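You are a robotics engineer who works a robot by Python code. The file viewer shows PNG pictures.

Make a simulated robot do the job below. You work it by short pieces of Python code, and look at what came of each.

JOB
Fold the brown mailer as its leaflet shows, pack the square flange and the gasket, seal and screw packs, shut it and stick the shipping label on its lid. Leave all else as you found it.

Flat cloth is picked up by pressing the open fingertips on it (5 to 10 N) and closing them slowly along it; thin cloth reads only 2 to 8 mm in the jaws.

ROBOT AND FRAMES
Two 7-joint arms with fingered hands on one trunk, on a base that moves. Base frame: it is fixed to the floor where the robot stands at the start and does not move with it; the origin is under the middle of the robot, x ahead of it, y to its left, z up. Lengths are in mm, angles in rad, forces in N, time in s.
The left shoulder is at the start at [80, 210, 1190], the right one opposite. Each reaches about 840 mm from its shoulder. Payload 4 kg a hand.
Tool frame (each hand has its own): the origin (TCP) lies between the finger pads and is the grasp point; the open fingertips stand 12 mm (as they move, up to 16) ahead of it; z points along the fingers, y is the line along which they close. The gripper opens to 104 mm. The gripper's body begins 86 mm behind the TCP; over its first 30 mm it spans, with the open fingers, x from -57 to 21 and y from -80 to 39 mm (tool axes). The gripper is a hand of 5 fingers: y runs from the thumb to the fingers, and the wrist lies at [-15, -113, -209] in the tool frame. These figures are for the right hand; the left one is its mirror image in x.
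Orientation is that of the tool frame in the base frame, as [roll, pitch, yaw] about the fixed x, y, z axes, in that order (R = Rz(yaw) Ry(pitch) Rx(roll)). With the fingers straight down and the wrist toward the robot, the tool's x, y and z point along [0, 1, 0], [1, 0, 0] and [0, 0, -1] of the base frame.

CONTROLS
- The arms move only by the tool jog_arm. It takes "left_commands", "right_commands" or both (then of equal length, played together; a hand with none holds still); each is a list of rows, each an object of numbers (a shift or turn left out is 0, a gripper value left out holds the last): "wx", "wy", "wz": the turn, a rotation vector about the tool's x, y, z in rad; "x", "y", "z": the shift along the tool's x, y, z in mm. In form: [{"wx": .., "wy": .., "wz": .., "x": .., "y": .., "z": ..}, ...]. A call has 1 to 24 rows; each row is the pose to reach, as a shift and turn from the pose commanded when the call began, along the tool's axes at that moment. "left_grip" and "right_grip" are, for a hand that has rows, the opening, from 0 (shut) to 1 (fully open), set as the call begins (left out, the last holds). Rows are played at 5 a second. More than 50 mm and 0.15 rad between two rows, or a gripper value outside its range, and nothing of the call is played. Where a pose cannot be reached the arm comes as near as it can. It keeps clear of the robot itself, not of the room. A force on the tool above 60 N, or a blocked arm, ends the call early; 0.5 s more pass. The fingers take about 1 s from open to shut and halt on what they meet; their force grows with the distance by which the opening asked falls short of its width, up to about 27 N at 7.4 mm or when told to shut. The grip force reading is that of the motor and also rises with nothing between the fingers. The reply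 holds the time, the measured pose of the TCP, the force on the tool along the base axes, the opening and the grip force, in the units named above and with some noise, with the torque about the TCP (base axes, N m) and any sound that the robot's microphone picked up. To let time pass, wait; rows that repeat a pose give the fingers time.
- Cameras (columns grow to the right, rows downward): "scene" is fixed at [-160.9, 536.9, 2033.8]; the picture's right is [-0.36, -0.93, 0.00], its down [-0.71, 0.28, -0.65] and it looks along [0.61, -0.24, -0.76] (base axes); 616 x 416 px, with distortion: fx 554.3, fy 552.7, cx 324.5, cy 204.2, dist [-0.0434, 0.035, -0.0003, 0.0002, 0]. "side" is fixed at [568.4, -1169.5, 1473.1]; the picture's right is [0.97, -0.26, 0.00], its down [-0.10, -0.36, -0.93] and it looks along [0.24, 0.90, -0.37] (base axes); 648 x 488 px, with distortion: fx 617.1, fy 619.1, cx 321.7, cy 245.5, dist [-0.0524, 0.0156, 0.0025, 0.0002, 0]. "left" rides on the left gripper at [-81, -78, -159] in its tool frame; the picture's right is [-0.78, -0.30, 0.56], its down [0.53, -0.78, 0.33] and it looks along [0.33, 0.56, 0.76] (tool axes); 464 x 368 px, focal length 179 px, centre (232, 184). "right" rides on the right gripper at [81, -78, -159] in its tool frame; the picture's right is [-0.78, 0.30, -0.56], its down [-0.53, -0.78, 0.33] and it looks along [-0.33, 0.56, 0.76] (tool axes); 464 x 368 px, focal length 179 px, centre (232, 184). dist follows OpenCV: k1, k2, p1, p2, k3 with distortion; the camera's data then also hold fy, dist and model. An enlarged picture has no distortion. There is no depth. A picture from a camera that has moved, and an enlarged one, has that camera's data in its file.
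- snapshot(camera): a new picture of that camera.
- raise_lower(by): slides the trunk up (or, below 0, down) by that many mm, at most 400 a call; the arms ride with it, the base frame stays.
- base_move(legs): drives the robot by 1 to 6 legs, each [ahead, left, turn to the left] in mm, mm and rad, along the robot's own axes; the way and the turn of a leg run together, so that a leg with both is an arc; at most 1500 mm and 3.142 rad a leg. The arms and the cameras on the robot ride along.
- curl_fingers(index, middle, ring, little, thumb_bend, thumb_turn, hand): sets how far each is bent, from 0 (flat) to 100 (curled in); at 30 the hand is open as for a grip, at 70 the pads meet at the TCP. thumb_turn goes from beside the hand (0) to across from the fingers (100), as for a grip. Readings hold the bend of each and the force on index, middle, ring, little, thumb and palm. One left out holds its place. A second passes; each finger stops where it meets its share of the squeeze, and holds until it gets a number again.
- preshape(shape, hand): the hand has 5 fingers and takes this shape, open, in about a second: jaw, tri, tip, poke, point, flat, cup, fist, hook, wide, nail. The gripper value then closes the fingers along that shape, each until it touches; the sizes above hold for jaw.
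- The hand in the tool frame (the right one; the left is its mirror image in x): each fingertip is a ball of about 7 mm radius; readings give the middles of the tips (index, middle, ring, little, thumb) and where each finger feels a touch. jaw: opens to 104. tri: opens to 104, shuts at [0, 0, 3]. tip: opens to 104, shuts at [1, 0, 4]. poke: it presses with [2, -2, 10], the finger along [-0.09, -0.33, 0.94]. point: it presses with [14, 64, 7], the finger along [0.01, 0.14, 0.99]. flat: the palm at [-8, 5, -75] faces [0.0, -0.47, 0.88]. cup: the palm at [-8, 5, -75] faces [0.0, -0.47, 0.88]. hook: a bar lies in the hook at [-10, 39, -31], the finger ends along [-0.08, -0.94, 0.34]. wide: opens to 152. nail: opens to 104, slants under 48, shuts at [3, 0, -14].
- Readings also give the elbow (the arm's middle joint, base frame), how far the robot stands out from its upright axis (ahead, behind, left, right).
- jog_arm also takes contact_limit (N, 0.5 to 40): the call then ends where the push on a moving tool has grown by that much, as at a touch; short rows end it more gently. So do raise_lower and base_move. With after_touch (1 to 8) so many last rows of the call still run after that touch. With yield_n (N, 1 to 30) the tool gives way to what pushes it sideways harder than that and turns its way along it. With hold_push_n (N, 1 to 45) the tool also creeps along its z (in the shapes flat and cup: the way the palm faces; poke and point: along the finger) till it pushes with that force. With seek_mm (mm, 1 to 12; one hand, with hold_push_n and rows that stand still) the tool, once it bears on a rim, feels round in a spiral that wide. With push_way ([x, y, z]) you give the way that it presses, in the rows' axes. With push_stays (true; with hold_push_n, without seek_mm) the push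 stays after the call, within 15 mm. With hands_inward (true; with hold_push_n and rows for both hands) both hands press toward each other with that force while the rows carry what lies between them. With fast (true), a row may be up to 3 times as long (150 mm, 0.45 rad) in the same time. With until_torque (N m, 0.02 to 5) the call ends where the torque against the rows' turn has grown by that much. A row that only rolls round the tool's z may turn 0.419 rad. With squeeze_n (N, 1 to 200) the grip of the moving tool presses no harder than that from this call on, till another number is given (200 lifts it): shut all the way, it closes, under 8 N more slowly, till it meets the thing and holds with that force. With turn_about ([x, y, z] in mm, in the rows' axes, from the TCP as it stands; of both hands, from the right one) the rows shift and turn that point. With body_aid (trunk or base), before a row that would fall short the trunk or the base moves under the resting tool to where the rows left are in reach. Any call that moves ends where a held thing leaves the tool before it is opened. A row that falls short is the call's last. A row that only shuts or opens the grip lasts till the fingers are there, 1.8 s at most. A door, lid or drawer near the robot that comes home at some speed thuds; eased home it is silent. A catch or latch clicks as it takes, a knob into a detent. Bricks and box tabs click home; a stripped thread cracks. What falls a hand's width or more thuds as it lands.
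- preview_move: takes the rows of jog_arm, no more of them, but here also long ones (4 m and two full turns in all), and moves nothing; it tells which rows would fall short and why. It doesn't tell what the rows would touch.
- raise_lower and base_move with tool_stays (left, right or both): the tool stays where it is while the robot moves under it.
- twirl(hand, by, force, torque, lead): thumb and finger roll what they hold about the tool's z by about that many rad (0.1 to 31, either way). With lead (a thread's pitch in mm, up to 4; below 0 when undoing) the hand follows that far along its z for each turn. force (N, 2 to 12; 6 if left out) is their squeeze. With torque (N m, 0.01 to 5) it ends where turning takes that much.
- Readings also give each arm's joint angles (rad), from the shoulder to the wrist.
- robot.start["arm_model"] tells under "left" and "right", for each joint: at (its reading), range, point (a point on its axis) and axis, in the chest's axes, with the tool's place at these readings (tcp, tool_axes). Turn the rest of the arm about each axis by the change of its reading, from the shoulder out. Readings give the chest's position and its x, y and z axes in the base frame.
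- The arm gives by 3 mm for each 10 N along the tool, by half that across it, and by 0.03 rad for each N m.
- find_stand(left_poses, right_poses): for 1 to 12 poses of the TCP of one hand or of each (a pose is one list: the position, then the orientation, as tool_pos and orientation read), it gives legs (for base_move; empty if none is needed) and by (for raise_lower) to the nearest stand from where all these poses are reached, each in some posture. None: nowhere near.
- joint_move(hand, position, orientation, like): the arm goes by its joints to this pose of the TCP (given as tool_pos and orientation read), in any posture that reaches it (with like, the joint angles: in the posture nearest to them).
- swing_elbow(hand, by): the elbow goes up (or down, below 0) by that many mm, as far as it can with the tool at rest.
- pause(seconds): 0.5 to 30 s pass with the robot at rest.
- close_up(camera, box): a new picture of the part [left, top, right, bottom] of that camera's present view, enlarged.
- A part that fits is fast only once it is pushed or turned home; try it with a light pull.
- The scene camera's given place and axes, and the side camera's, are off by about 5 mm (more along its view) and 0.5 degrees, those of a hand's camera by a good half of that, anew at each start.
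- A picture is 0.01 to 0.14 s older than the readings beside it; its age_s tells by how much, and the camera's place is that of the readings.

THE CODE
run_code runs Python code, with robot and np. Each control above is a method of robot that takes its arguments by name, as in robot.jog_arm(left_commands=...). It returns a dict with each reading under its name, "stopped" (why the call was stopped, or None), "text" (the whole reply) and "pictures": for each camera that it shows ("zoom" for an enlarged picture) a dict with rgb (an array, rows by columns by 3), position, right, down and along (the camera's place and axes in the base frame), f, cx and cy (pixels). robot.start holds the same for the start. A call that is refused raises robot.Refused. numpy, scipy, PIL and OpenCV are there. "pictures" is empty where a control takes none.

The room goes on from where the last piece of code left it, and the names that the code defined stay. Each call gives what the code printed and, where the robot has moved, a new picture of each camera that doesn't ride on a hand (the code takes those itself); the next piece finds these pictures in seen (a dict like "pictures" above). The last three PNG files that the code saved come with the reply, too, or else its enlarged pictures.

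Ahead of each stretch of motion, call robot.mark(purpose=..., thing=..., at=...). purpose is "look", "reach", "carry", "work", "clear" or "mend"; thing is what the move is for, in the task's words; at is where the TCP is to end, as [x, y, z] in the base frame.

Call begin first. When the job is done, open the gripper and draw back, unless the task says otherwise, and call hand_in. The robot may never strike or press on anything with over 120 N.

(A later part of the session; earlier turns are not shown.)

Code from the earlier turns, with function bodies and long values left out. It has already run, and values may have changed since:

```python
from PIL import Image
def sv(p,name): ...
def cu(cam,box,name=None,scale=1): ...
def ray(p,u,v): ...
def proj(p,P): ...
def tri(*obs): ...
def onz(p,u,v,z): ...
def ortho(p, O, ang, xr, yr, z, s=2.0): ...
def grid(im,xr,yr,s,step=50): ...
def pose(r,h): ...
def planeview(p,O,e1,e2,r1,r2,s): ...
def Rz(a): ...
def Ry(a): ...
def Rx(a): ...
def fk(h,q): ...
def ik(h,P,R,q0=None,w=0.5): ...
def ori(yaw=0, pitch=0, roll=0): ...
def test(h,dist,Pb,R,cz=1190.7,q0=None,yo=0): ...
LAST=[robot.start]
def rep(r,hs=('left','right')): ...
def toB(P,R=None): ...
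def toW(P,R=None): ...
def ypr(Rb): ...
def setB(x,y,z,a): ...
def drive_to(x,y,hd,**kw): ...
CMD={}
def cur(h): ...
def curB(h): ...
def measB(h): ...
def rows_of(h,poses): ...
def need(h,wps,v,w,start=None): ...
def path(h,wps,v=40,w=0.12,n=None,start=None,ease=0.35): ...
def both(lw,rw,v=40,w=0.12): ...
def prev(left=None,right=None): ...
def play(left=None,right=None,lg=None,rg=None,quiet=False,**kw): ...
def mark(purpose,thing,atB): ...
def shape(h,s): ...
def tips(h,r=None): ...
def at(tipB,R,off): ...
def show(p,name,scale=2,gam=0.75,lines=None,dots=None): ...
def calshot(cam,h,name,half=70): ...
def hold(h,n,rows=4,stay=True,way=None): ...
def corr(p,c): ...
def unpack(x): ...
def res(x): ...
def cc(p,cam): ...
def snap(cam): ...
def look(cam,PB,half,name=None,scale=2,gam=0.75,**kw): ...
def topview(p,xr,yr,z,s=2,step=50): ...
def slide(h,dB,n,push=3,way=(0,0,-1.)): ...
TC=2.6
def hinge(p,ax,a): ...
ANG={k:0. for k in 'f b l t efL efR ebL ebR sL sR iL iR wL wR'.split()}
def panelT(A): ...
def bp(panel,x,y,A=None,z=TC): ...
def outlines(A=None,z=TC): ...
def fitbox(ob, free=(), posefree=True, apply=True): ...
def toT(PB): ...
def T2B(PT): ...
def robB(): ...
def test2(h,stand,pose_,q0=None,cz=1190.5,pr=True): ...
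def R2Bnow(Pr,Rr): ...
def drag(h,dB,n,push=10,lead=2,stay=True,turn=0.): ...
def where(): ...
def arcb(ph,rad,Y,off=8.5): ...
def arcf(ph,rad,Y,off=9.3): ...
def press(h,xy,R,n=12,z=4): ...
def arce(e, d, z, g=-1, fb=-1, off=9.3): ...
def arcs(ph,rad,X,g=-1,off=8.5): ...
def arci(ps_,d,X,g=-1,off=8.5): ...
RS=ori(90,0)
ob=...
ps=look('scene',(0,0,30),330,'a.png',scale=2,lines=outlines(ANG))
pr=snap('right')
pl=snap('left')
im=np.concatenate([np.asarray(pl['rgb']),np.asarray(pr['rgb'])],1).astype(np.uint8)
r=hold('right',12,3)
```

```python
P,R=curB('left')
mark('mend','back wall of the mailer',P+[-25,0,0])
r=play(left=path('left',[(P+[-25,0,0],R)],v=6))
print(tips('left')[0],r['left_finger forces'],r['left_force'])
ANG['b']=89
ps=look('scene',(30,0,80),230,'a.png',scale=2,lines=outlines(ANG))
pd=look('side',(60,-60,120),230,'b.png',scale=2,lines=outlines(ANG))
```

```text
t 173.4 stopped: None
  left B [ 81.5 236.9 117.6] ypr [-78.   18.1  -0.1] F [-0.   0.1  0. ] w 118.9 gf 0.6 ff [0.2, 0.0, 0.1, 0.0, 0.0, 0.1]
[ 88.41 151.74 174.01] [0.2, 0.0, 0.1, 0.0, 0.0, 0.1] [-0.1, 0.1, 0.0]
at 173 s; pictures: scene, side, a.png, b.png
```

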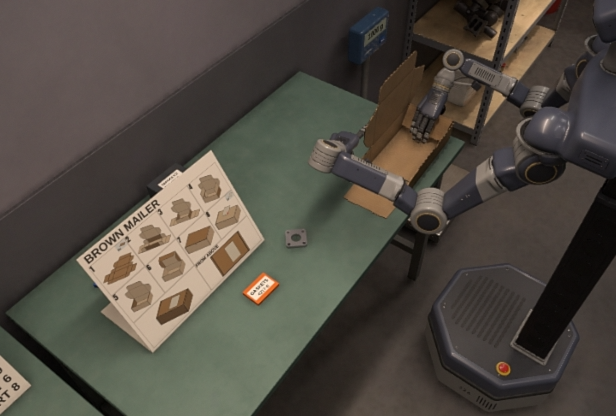

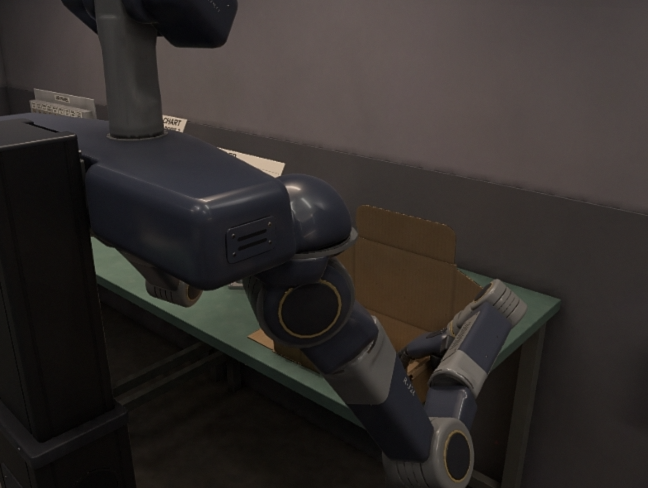

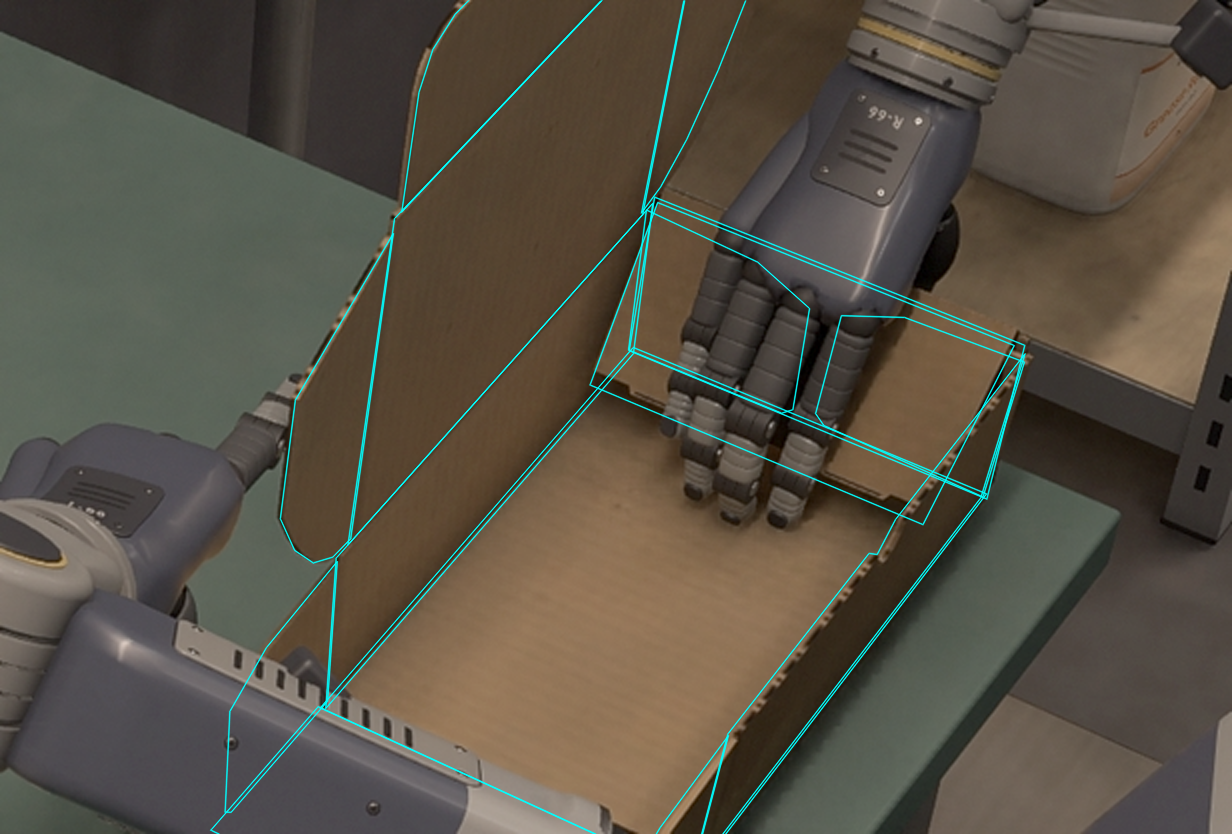

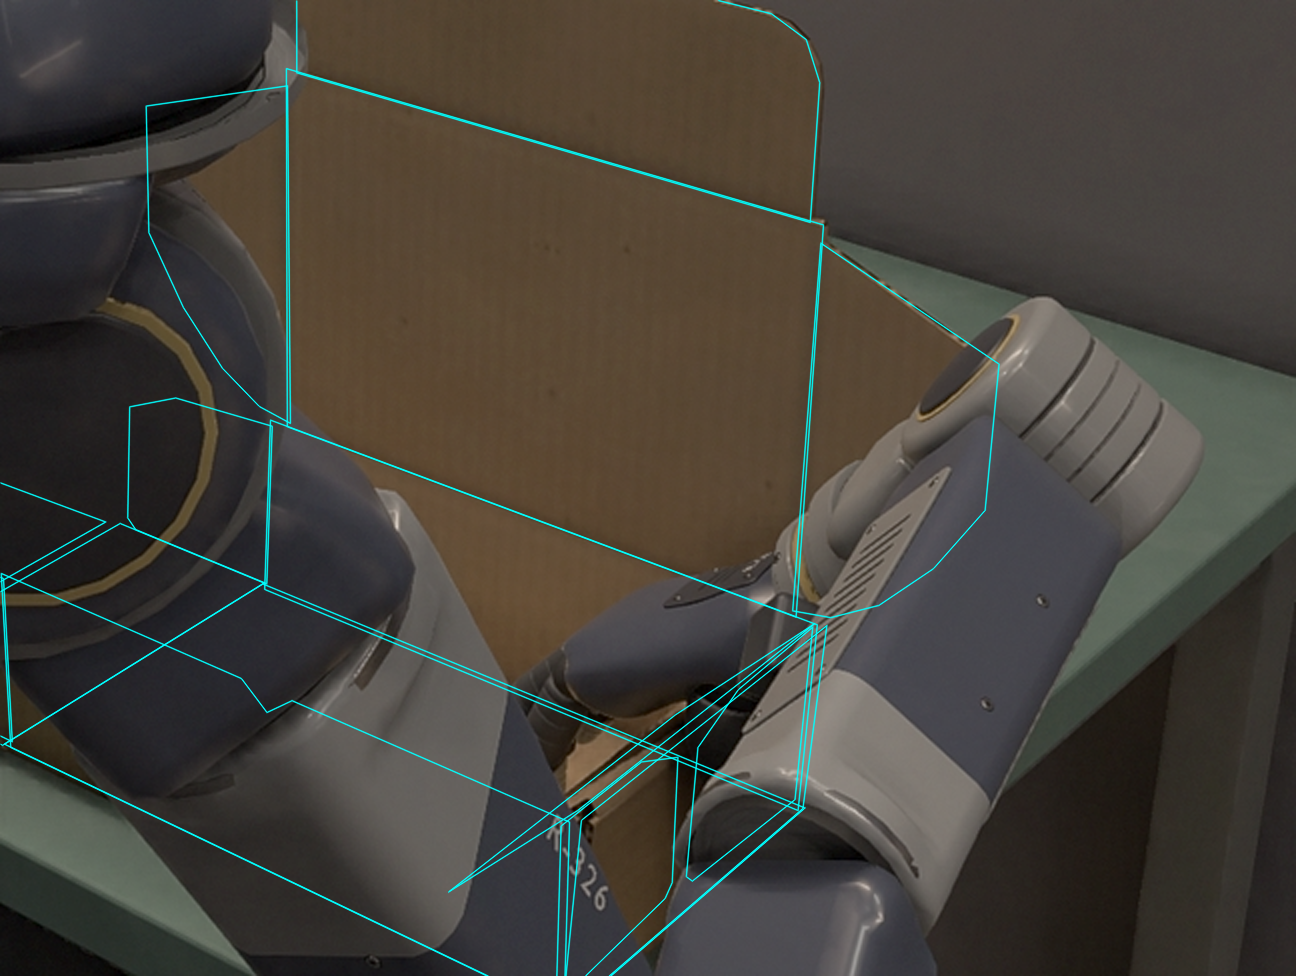

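```python
mark('work','right side wall of the mailer',(-14,-121,30))
r=play(right=path('right',[(np.array([-14,-117,26.]),RS),(np.array([-14,-120,32.]),RS)],v=12))
Pq=np.array([-14,-121,32.])
r=play(right=[(Pq,RS)]*7,rg=0,squeeze_n=200)
print(r['text'])
print(tips('right'))
ANG['iR']=180;ANG['sR']=90
ps=look('scene',(0,-80,40),150,'a.png',scale=2,lines=outlines(ANG))
pl=snap('left');show(pl,'b.png',scale=3)
```

```text
t 174.3 stopped: None
  right B [ -14.7 -119.1   26.2] ypr [89.8 -1.4  0.2] F [-0.5  0.1  0.1] w 101.6 gf 0.0 ff [0.5, 0.0, 0.0, 0.0, 0.1, 0.1]
t 176.2 stopped: None
  right B [ -14.1 -121.6   25.3] ypr [89.8 -1.4  0.3] F [-0.7  0.1  0.4] w 79.9 gf 0.0 ff [0.1, 0.3, 0.0, 0.1, 0.1, 0.1]
time_s: 176.2
left_tool_pos: [871.1, 41.8, 916.5]
left_orientation: [2.822, 0.0, 0.811]
left_force: [0.6, 0.9, 0.8]
left_mean force: [-0.23, 0.1, 0.08]
left_torque: [-0.01, -0.03, 0.0]
left_grip_width: 116.4
left_grip_force: 0.1
left_shape: fingers
left_bend: [0.0, 93.0, 95.0, 96.0, 38.0, 100.0]
left_finger forces: [0.0, 0.1, 0.0, 0.0, 0.0, 0.0]
left_fingertips: [[-10.9, 95.5, -24.4], [9.2, -4.1, -46.5], [23.8, -7.3, -55.0], [36.3, -7.0, -62.1], [-0.1, -33.5, -12.6]]
left_joint angles: [0.506, 0.82, -0.164, 1.073, 1.129, -1.815, -1.358]
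left_elbow: [575.8, -48.4, 967.6]
right_tool_pos: [995.9, -306.6, 825.3]
right_orientation: [-3.117, -0.006, -2.542]
right_force: [-0.6, -0.3, 0.4]
right_mean force: [-0.2, 0.24, 0.47]
right_torque: [-0.02, 0.02, -0.04]
right_grip_width: 79.9
right_grip_force: 0.0
right_shape: jaw
right_bend: [34.0, 51.0, 45.0, 32.0, 36.0, 98.0]
right_finger forces: [0.1, 0.3, 0.0, 0.1, 0.1, 0.1]
right_fingertips: [[6.1, 53.9, 3.2], [-10.9, 31.3, 4.1], [-27.1, 41.1, 0.4], [-41.8, 55.0, -18.0], [0.4, -55.9, 1.7]]
right_joint angles: [0.506, 0.67, -0.733, 1.325, 1.061, -1.684, -1.278]
right_elbow: [868.6, -592.4, 946.7]
right joints allow a turn about the tool's z of: [2.793, -2.094]
trunk travel left (down, up): [-565.0, 275.0]
robot x, y, heading: [518.9, -451.4, 0.543]
stands out: [615.0, 270.0, 461.0, 371.0]
chest position: [520.5, -446.8, 1189.4]
chest axes: [[0.8557, 0.5174, -0.0029], [-0.5174, 0.8557, -0.0004], [0.0023, 0.0018, 1.0]]
[[ -20.01  -67.74   20.81]
 [  -3.11  -90.42   20.37]
 [  13.15  -80.6    23.73]
 [  28.02  -66.31   41.69]
 [ -14.73 -177.49   24.98]]
at 177 s; pictures: scene, side, a.png, b.png
```

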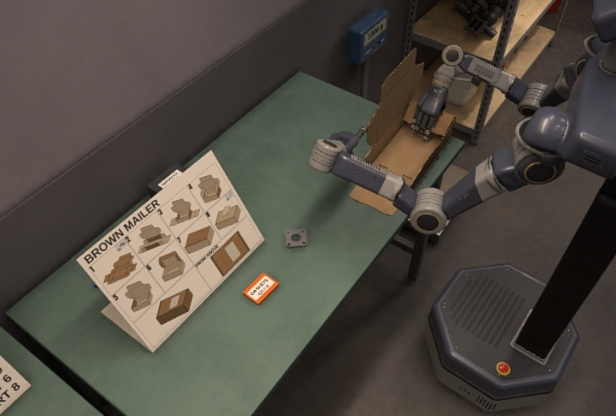

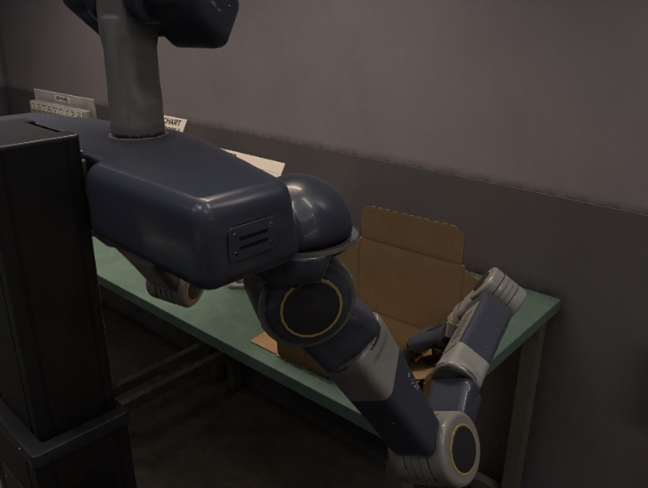

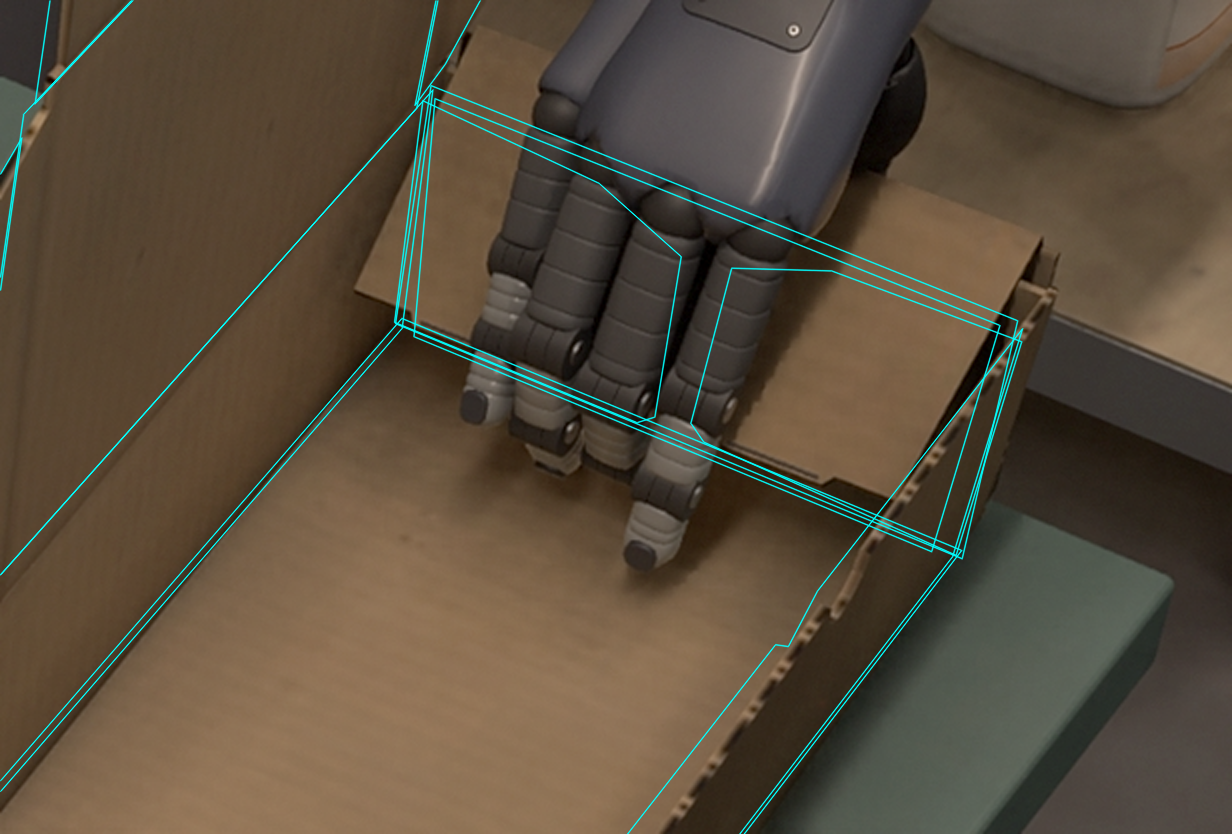

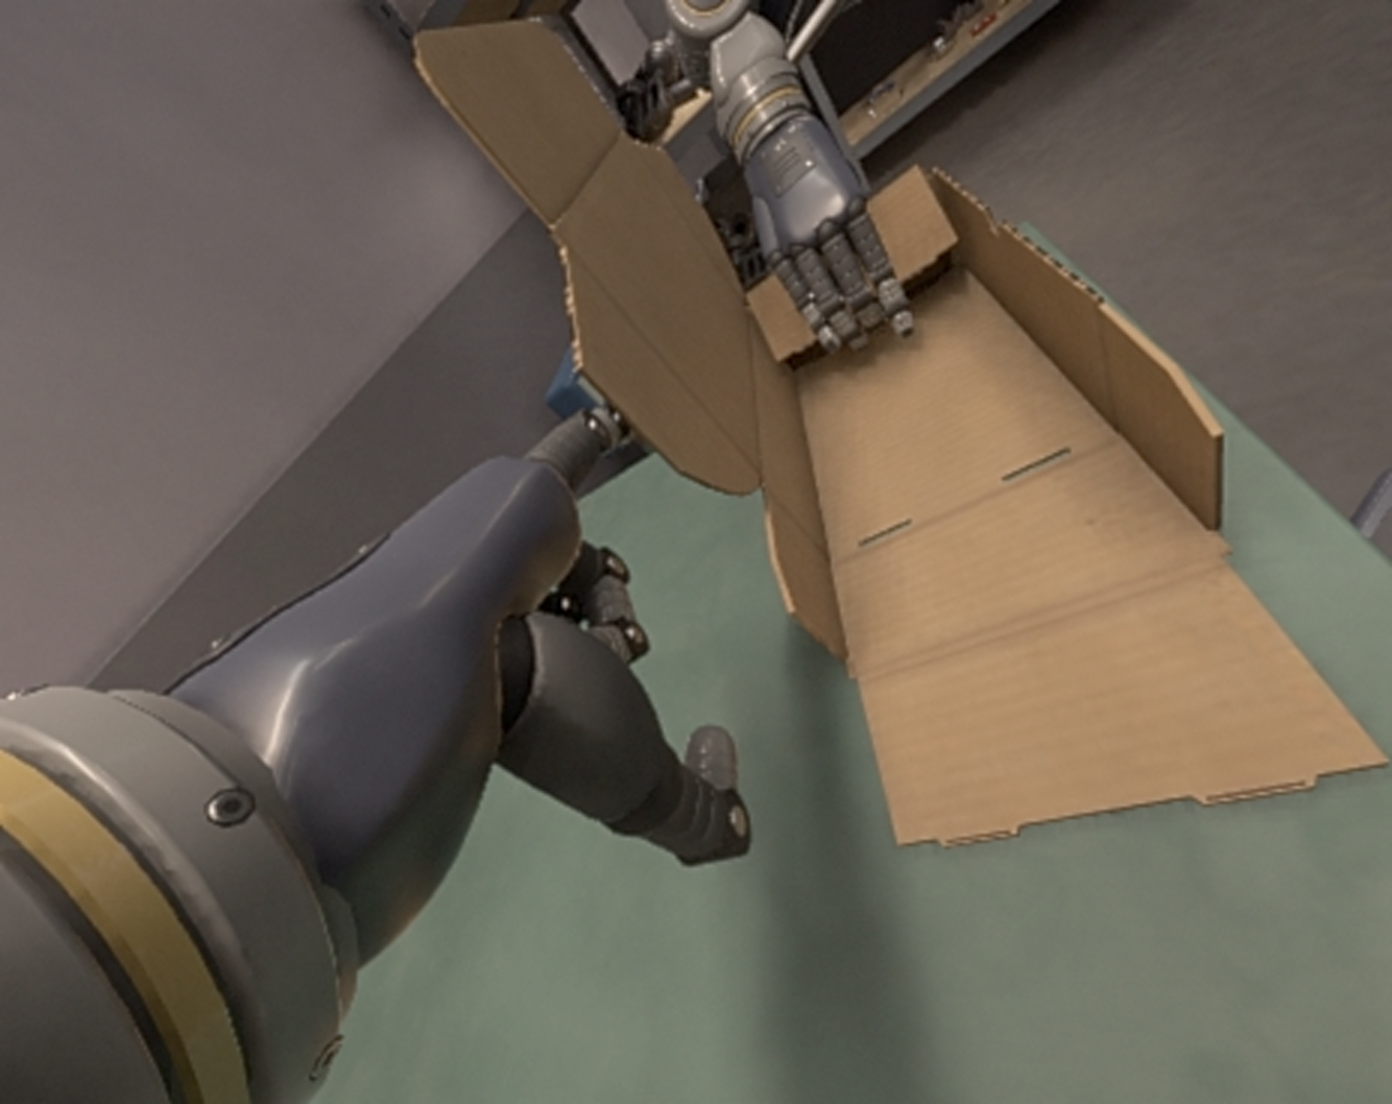

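```python
ANG['iR']=140;ANG['sR']=75
ps=look('scene',(0,-80,40),150,'a.png',scale=2,lines=outlines(ANG))
pd=look('side',(0,-120,50),130,'b.png',scale=2,lines=outlines(ANG))
pr=snap('right');show(pr,'c.png',scale=3,lines=outlines(ANG))
print(CMD['right'][0],toB(CMD['right'][0]))
```

```text
[ 995.66 -306.07  832.  ] [ -14. -121.   32.]
at 177 s; pictures: a.png, b.png, c.png
```

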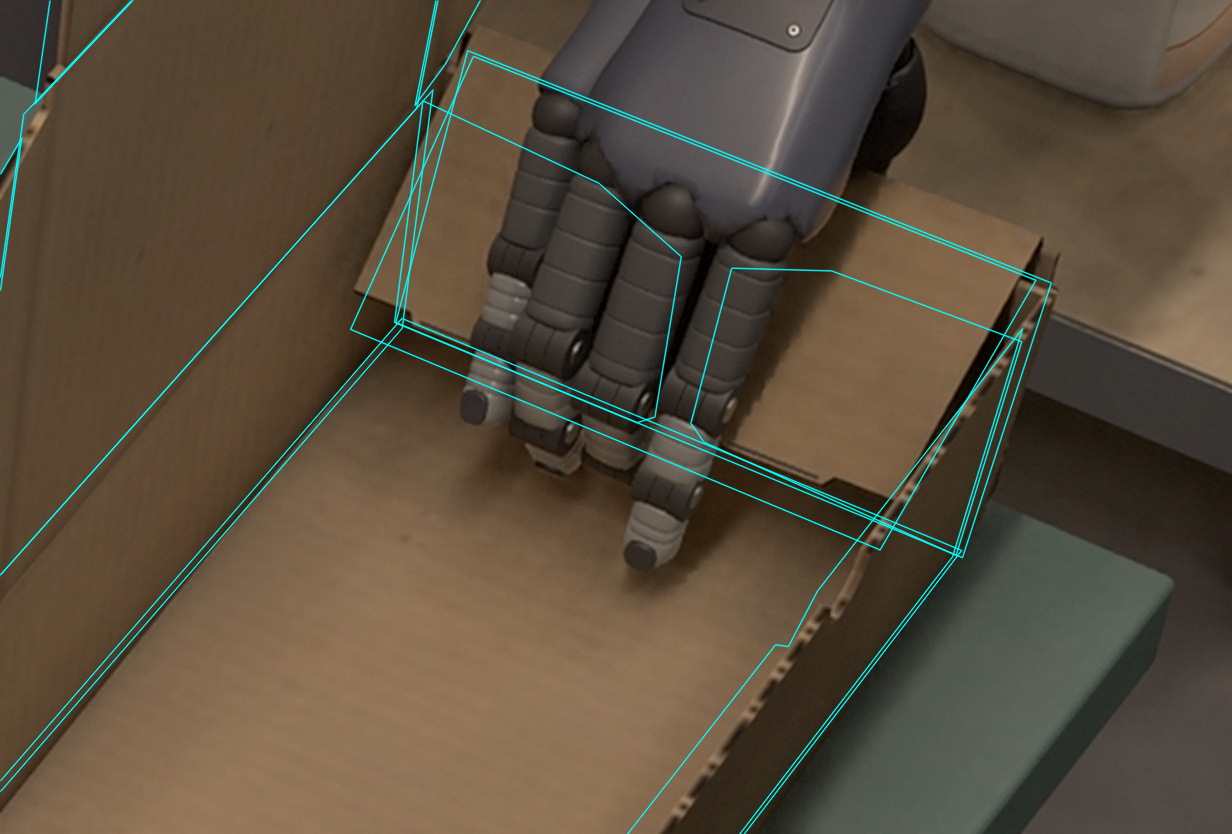

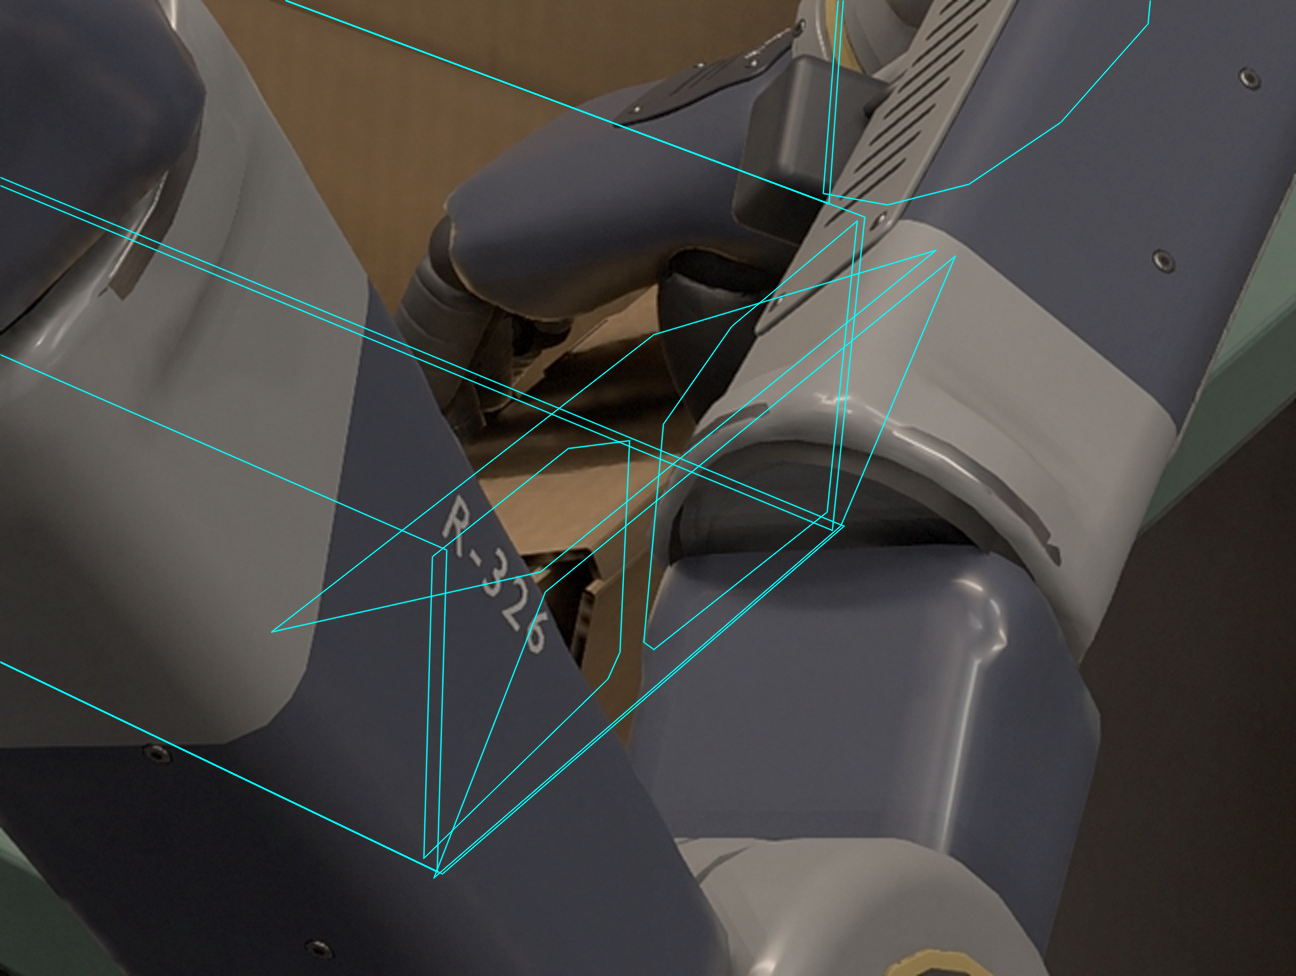

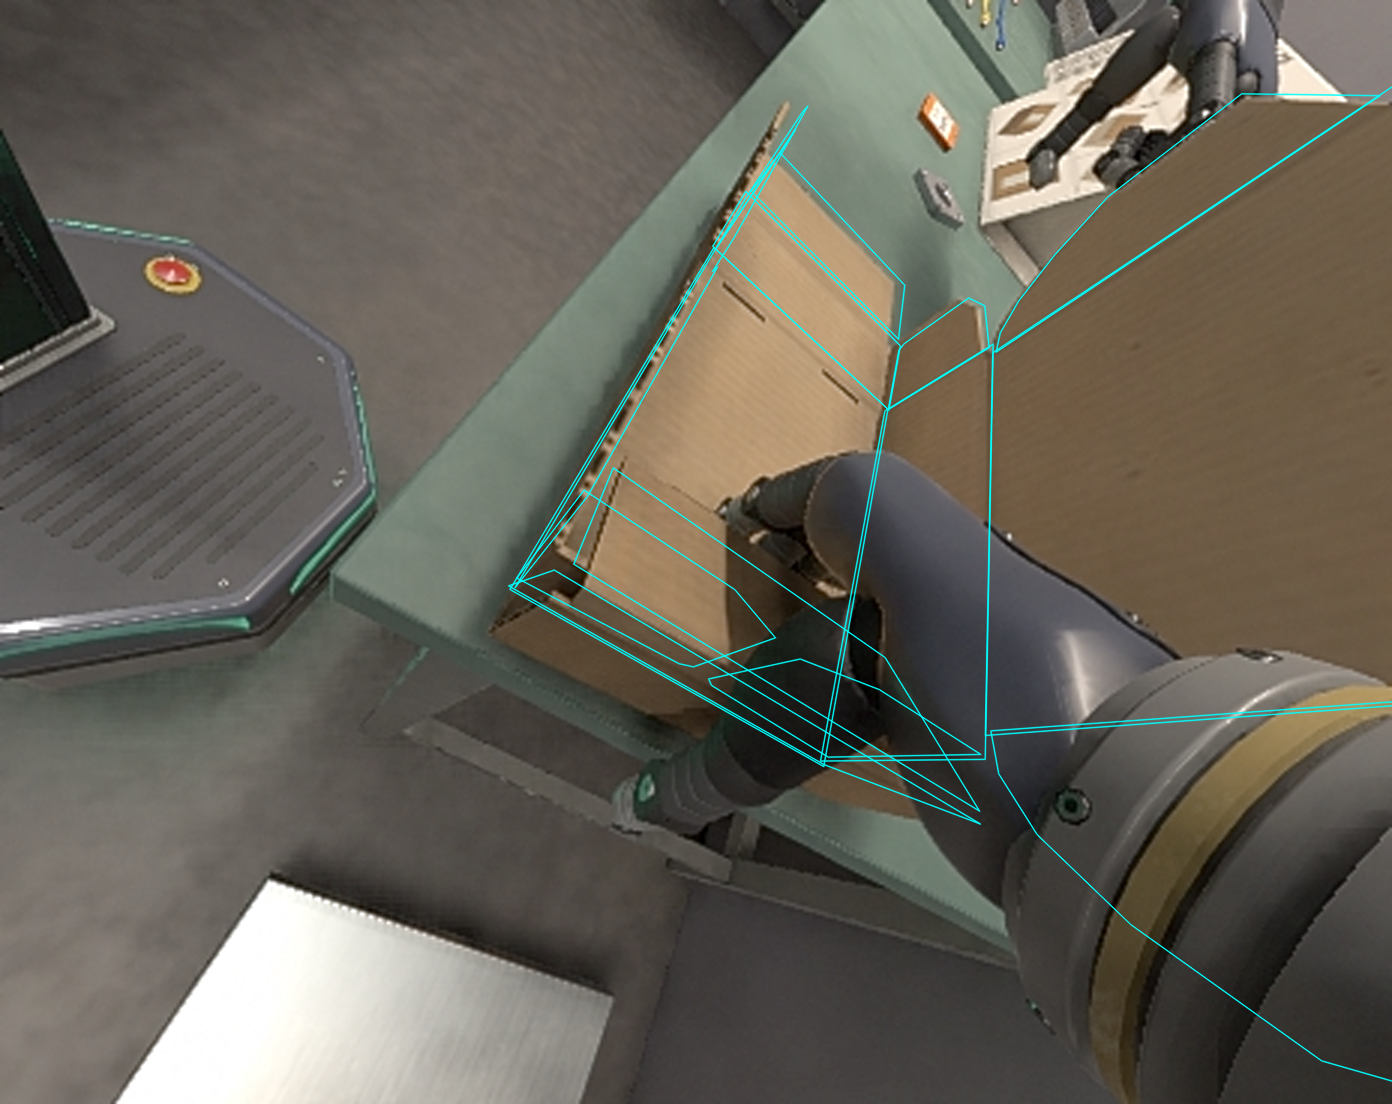

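```python
print(list(panelT(ANG).keys()))
O=outlines({k:0 for k in ANG})
for L in O: print(np.round(L[:,:2],1).tolist())
ps=look('scene',(-20,60,20),260,'a.png',scale=2.5)
pl=snap('left');show(pl,'b.png',scale=3,lines=outlines(ANG))
```

```text
['base', 'f', 'b', 'l', 't', 'efL', 'ebL', 'sL', 'iL', 'wL', 'efR', 'ebR', 'sR', 'iR', 'wR']
Traceback (most recent call last):
  File "code74", line 3, in <module>
    for L in O: print(np.round(L[:,:2],1).tolist())
                               ~^^^^^^
TypeError: list indices must be integers or slices, not tuple
at 177 s; pictures: none, as the robot has not moved
```

```python
O=outlines({k:0 for k in ANG})
for L in O: print(np.round(np.array(L)[:,:2],1).tolist())
ps=look('scene',(-20,60,20),260,'a.png',scale=2)
pl=snap('left');show(pl,'b.png',scale=3,lines=outlines(ANG))
```

```text
[[-79.0, 125.0], [79.0, 125.0], [79.0, -125.0], [-79.0, -125.0]]
[[-79.0, 123.0], [-155.4, 123.0], [-155.4, 11.0], [-146.0, 0.0], [-155.4, -11.0], [-155.4, -123.0], [-79.0, -123.0]]
[[79.0, 123.0], [156.0, 123.0], [156.0, -123.0], [79.0, -123.0]]
[[156.0, 114.5], [311.0, 114.5], [311.0, -114.5], [156.0, -114.5]]
[[310.5, 109.5], [362.0, 109.5], [376.0, 103.5], [382.0, 90.0], [382.0, -90.0], [376.0, -103.5], [362.0, -109.5], [310.5, -109.5]]
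[[-82.0, 122.0], [-82.0, 192.0], [-86.0, 196.5], [-138.0, 196.5], [-150.0, 172.0], [-153.6, 122.0]]
[[82.0, 122.0], [82.0, 192.0], [86.0, 196.5], [138.0, 196.5], [150.0, 172.0], [153.6, 122.0]]
[[-80.0, 125.0], [-80.0, 202.5], [80.0, 202.5], [80.0, 125.0]]
[[-77.0, 208.0], [-73.0, 283.6], [73.0, 283.6], [77.0, 208.0]]
[[158.0, 113.0], [161.0, 128.0], [173.0, 146.0], [195.0, 165.0], [224.0, 181.6], [279.5, 181.6], [304.0, 114.0]]
[[-82.0, -122.0], [-82.0, -192.0], [-86.0, -196.5], [-138.0, -196.5], [-150.0, -172.0], [-153.6, -122.0]]
[[82.0, -122.0], [82.0, -192.0], [86.0, -196.5], [138.0, -196.5], [150.0, -172.0], [153.6, -122.0]]
[[-80.0, -125.0], [-80.0, -202.5], [80.0, -202.5], [80.0, -125.0]]
[[-77.0, -208.0], [-73.0, -283.6], [73.0, -283.6], [77.0, -208.0]]
[[158.0, -113.0], [161.0, -128.0], [173.0, -146.0], [195.0, -165.0], [224.0, -181.6], [279.5, -181.6], [304.0, -114.0]]
at 177 s; pictures: a.png, b.png
```

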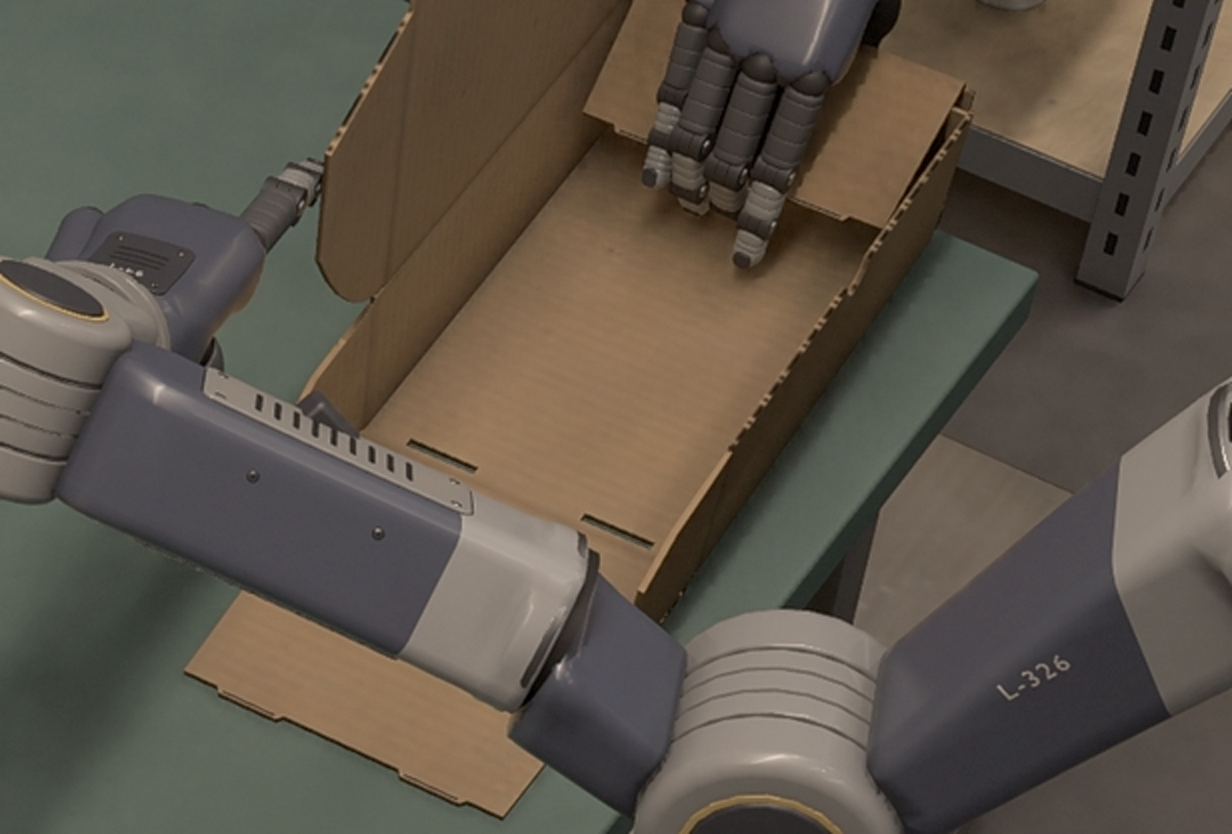

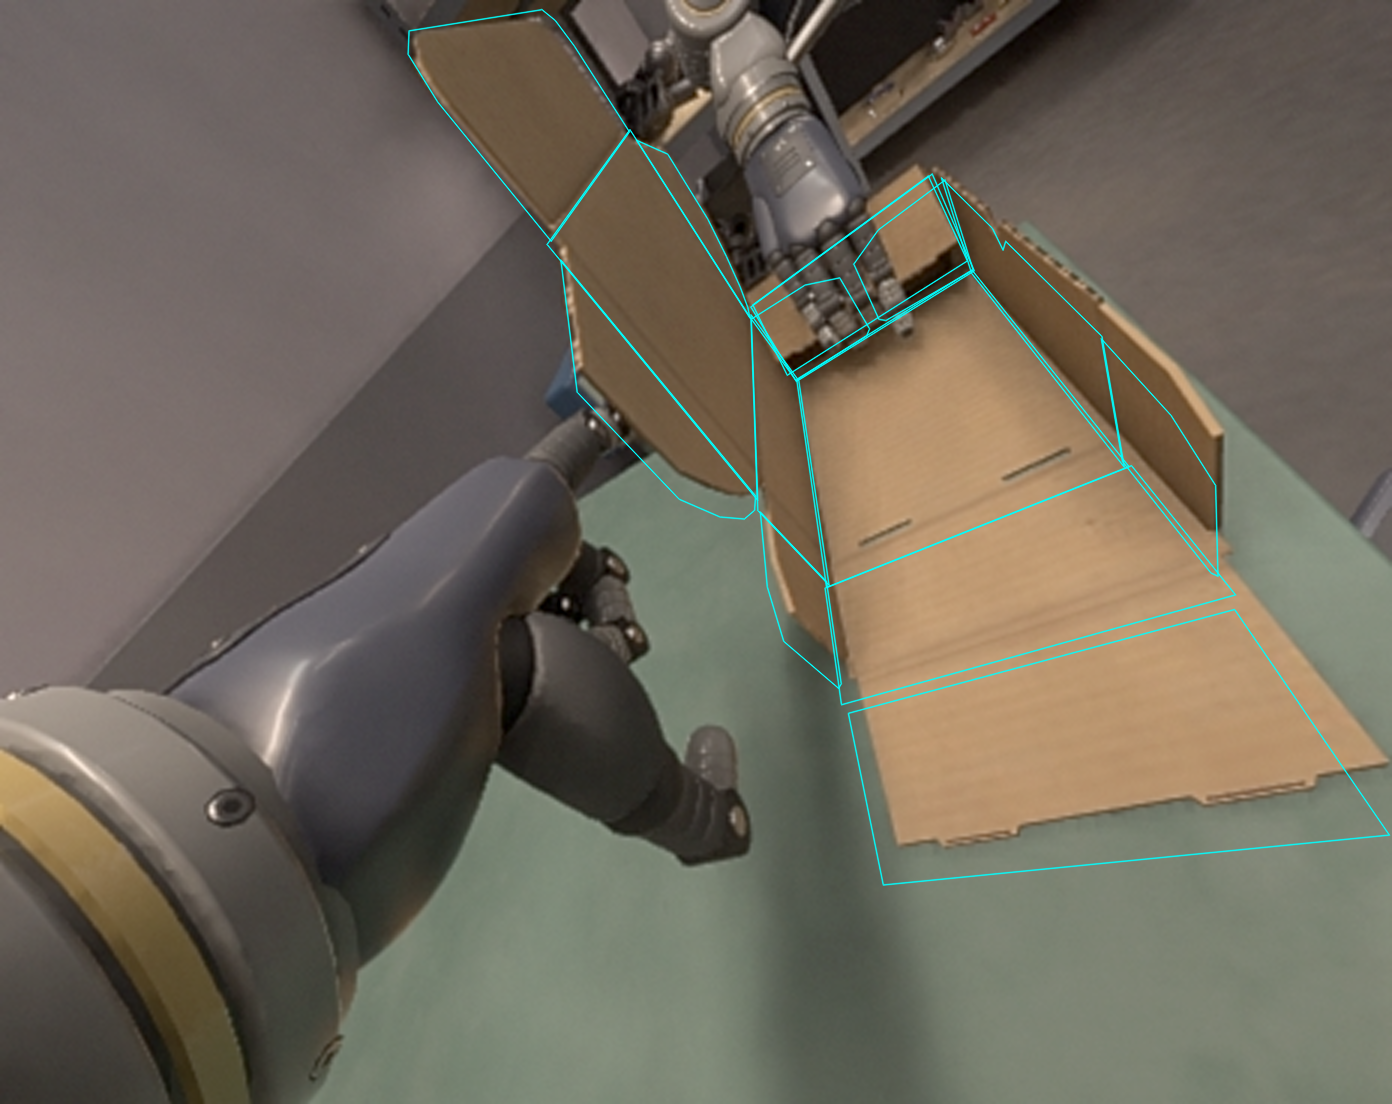

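```python
ob=[(ps,2,'iL',73,283.6,2.6,185,671),(ps,2,'iL',-73,283.6,2.6,502,815),
(pl,3,'iL',73,283.6,2.6,897,843),(pl,3,'iL',-73,283.6,2.6,1389,761),
(ps,2,'f',-146,0,1.3,848,293),(ps,2,'f',-155.4,-123,1.3,968,116),(ps,2,'f',-155.4,123,1.3,731,449),
(pl,3,'f',-146,0,1.3,996,231),
(ps,2,'b',156,123,1.3,368,301),(pl,3,'b',156,123,2.6,762,487),
(pl,3,'l',311,114.5,2.6,555,229),
(ps,2,'iR',73,-283.6,0,584,111),(ps,2,'iR',-77,-208,0,961,80),(pl,3,'iR',73,-283.6,0,782,363),(pl,3,'iR',-73,-283.6,0,957,241),(pl,3,'iR',-77,-208,0,919,166)]
fitbox(ob,free=('f','b','l','sR','iR'))
where()
print(measB('right')[0],tips('right'),tips('left')[0])
show(ps,'a.png',lines=outlines(ANG))
pr=snap('right');show(pr,'c.png',scale=3,lines=outlines(ANG))
```

```text
shift [ -1.49 -15.48] turn 1.72 {'f': np.float64(86.6), 'b': np.float64(88.2), 'l': np.float64(3.1), 'sR': np.float64(78.8), 'iR': np.float64(128.5)} res [0.4 0.8 1.5 0.9 1.9 2.6 1.  2.9 1.3 2.1 0.9 0.4 3.9 3.1 1.2 2.8]
box in table frame [121.2 136.5   0. ] yaw vs table 2.9 corner in B [-128. -130.    0.] robot (array([-485.93,   60.08]), np.float64(-5.19416423968467))
[ -15.79 -105.66   25.3 ] [[ -20.08  -51.68   20.81]
 [  -3.87  -74.86   20.37]
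 [  12.68  -65.53   23.73]
 [  27.97  -51.69   41.69]
 [ -18.1  -161.54   24.98]] [ 93.83 165.38 169.67]
at 177 s; pictures: a.png, c.png
```

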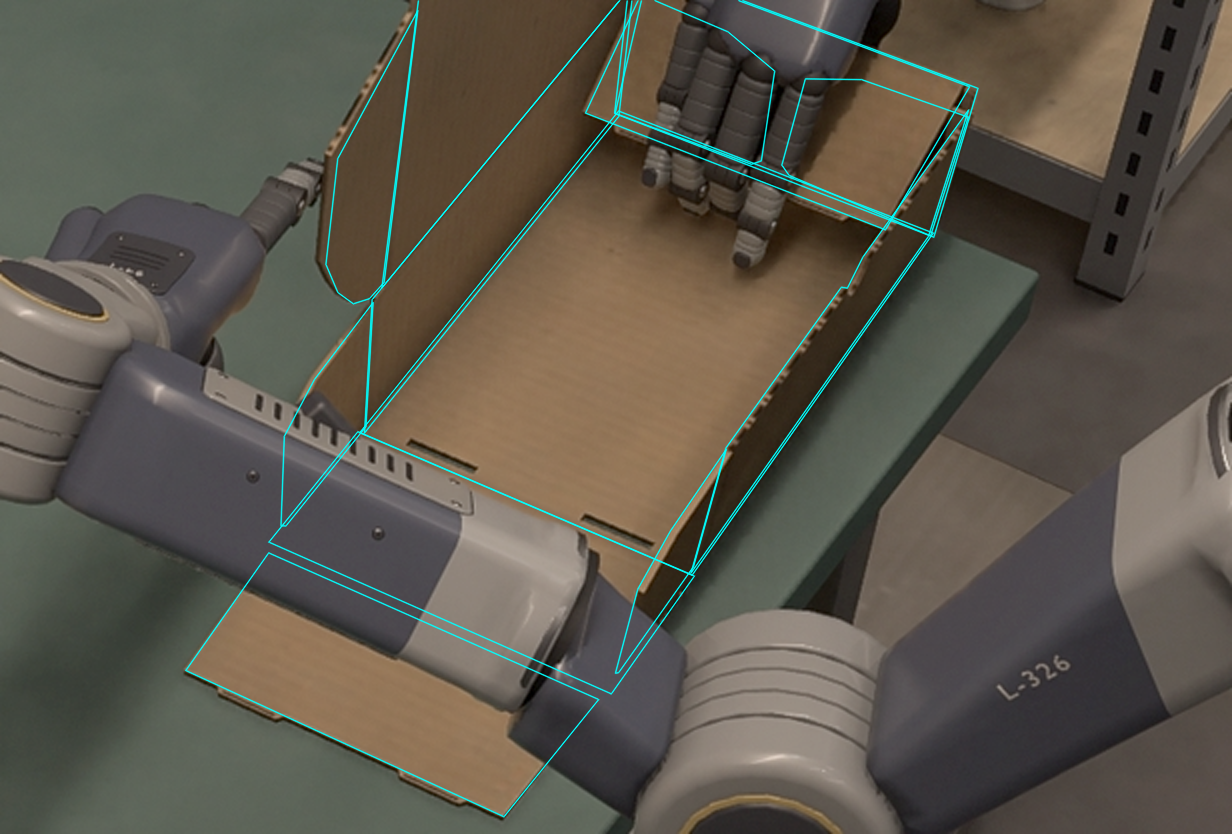

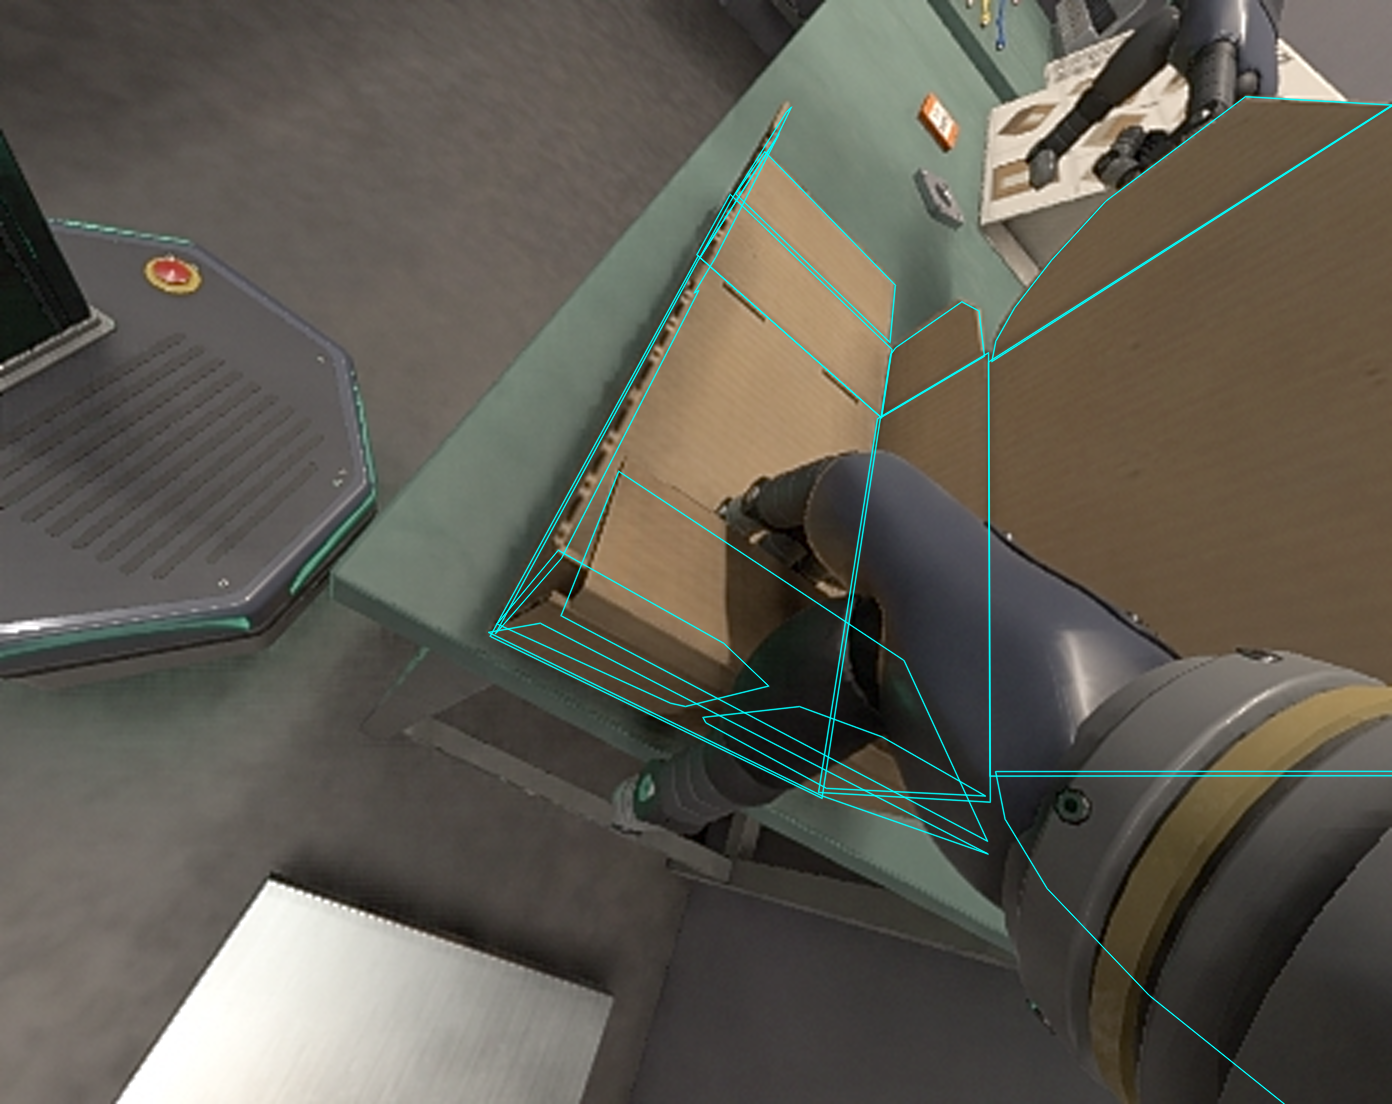

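```python
CMD['right']=None
mark('mend','right side wall of the mailer',(-14,-119,30))
P0=measB('right')[0]
r=play(right=path('right',[(P0+[0,2,2],RS),(np.array([-14,-106,63.]),RS)],v=14),rg=0.9)
print(tips('right'))
r=play(right=path('right',[(np.array([-14,-109,64.]),RS)],n=3),rg=0.5)
print(tips('right'))
r=play(right=path('right',[(np.array([-14,-113,46.]),RS)],v=8))
print(tips('right'))
ps=look('scene',(0,-80,40),150,'a.png',scale=2,lines=outlines(ANG))
pr=snap('right');show(pr,'c.png',scale=3)
```

```text
t 177.8 stopped: None
  right B [ -13.5 -106.2   64.3] ypr [90.   0.   0.2] F [ 0.2 -0.2  0.7] w 92.9 gf 0.1 ff [0.1, 0.0, 0.1, 0.0, 0.0, 0.0]
[[ -19.59  -52.34   61.15]
 [  -2.89  -52.24   60.8 ]
 [  13.12  -52.64   63.85]
 [  28.37  -53.85   80.41]
 [ -14.1  -160.24   61.07]]
t 179.5 stopped: None
  right B [ -14.2 -108.7   63.9] ypr [90.2 -0.3  0.1] F [0.4 0.5 0. ] w 56.6 gf 19.7 ff [14.2, 4.0, 3.7, 4.1, 24.0, 0.0]
[[ -20.34  -71.45   59.8 ]
 [  -3.43  -73.38   59.88]
 [  13.56  -69.5    63.43]
 [  27.69  -71.17   76.01]
 [ -15.54 -145.73   60.81]]
   off right 11.5 0.029
t 180.6 stopped: None
  right B [ -13.6 -109.    56.8] ypr [90.5  0.5 -1.5] F [-0.5  3.  20.4] w 55.3 gf 14.9 ff [12.8, 1.7, 2.4, 13.9, 14.7, 0.0]
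[[ -19.76  -71.75   53.1 ]
 [  -2.35  -74.42   53.83]
 [  12.9   -69.33   58.08]
 [  27.97  -71.34   71.65]
 [ -13.58 -144.11   53.05]]
at 181 s; pictures: scene, side, a.png, c.png
```

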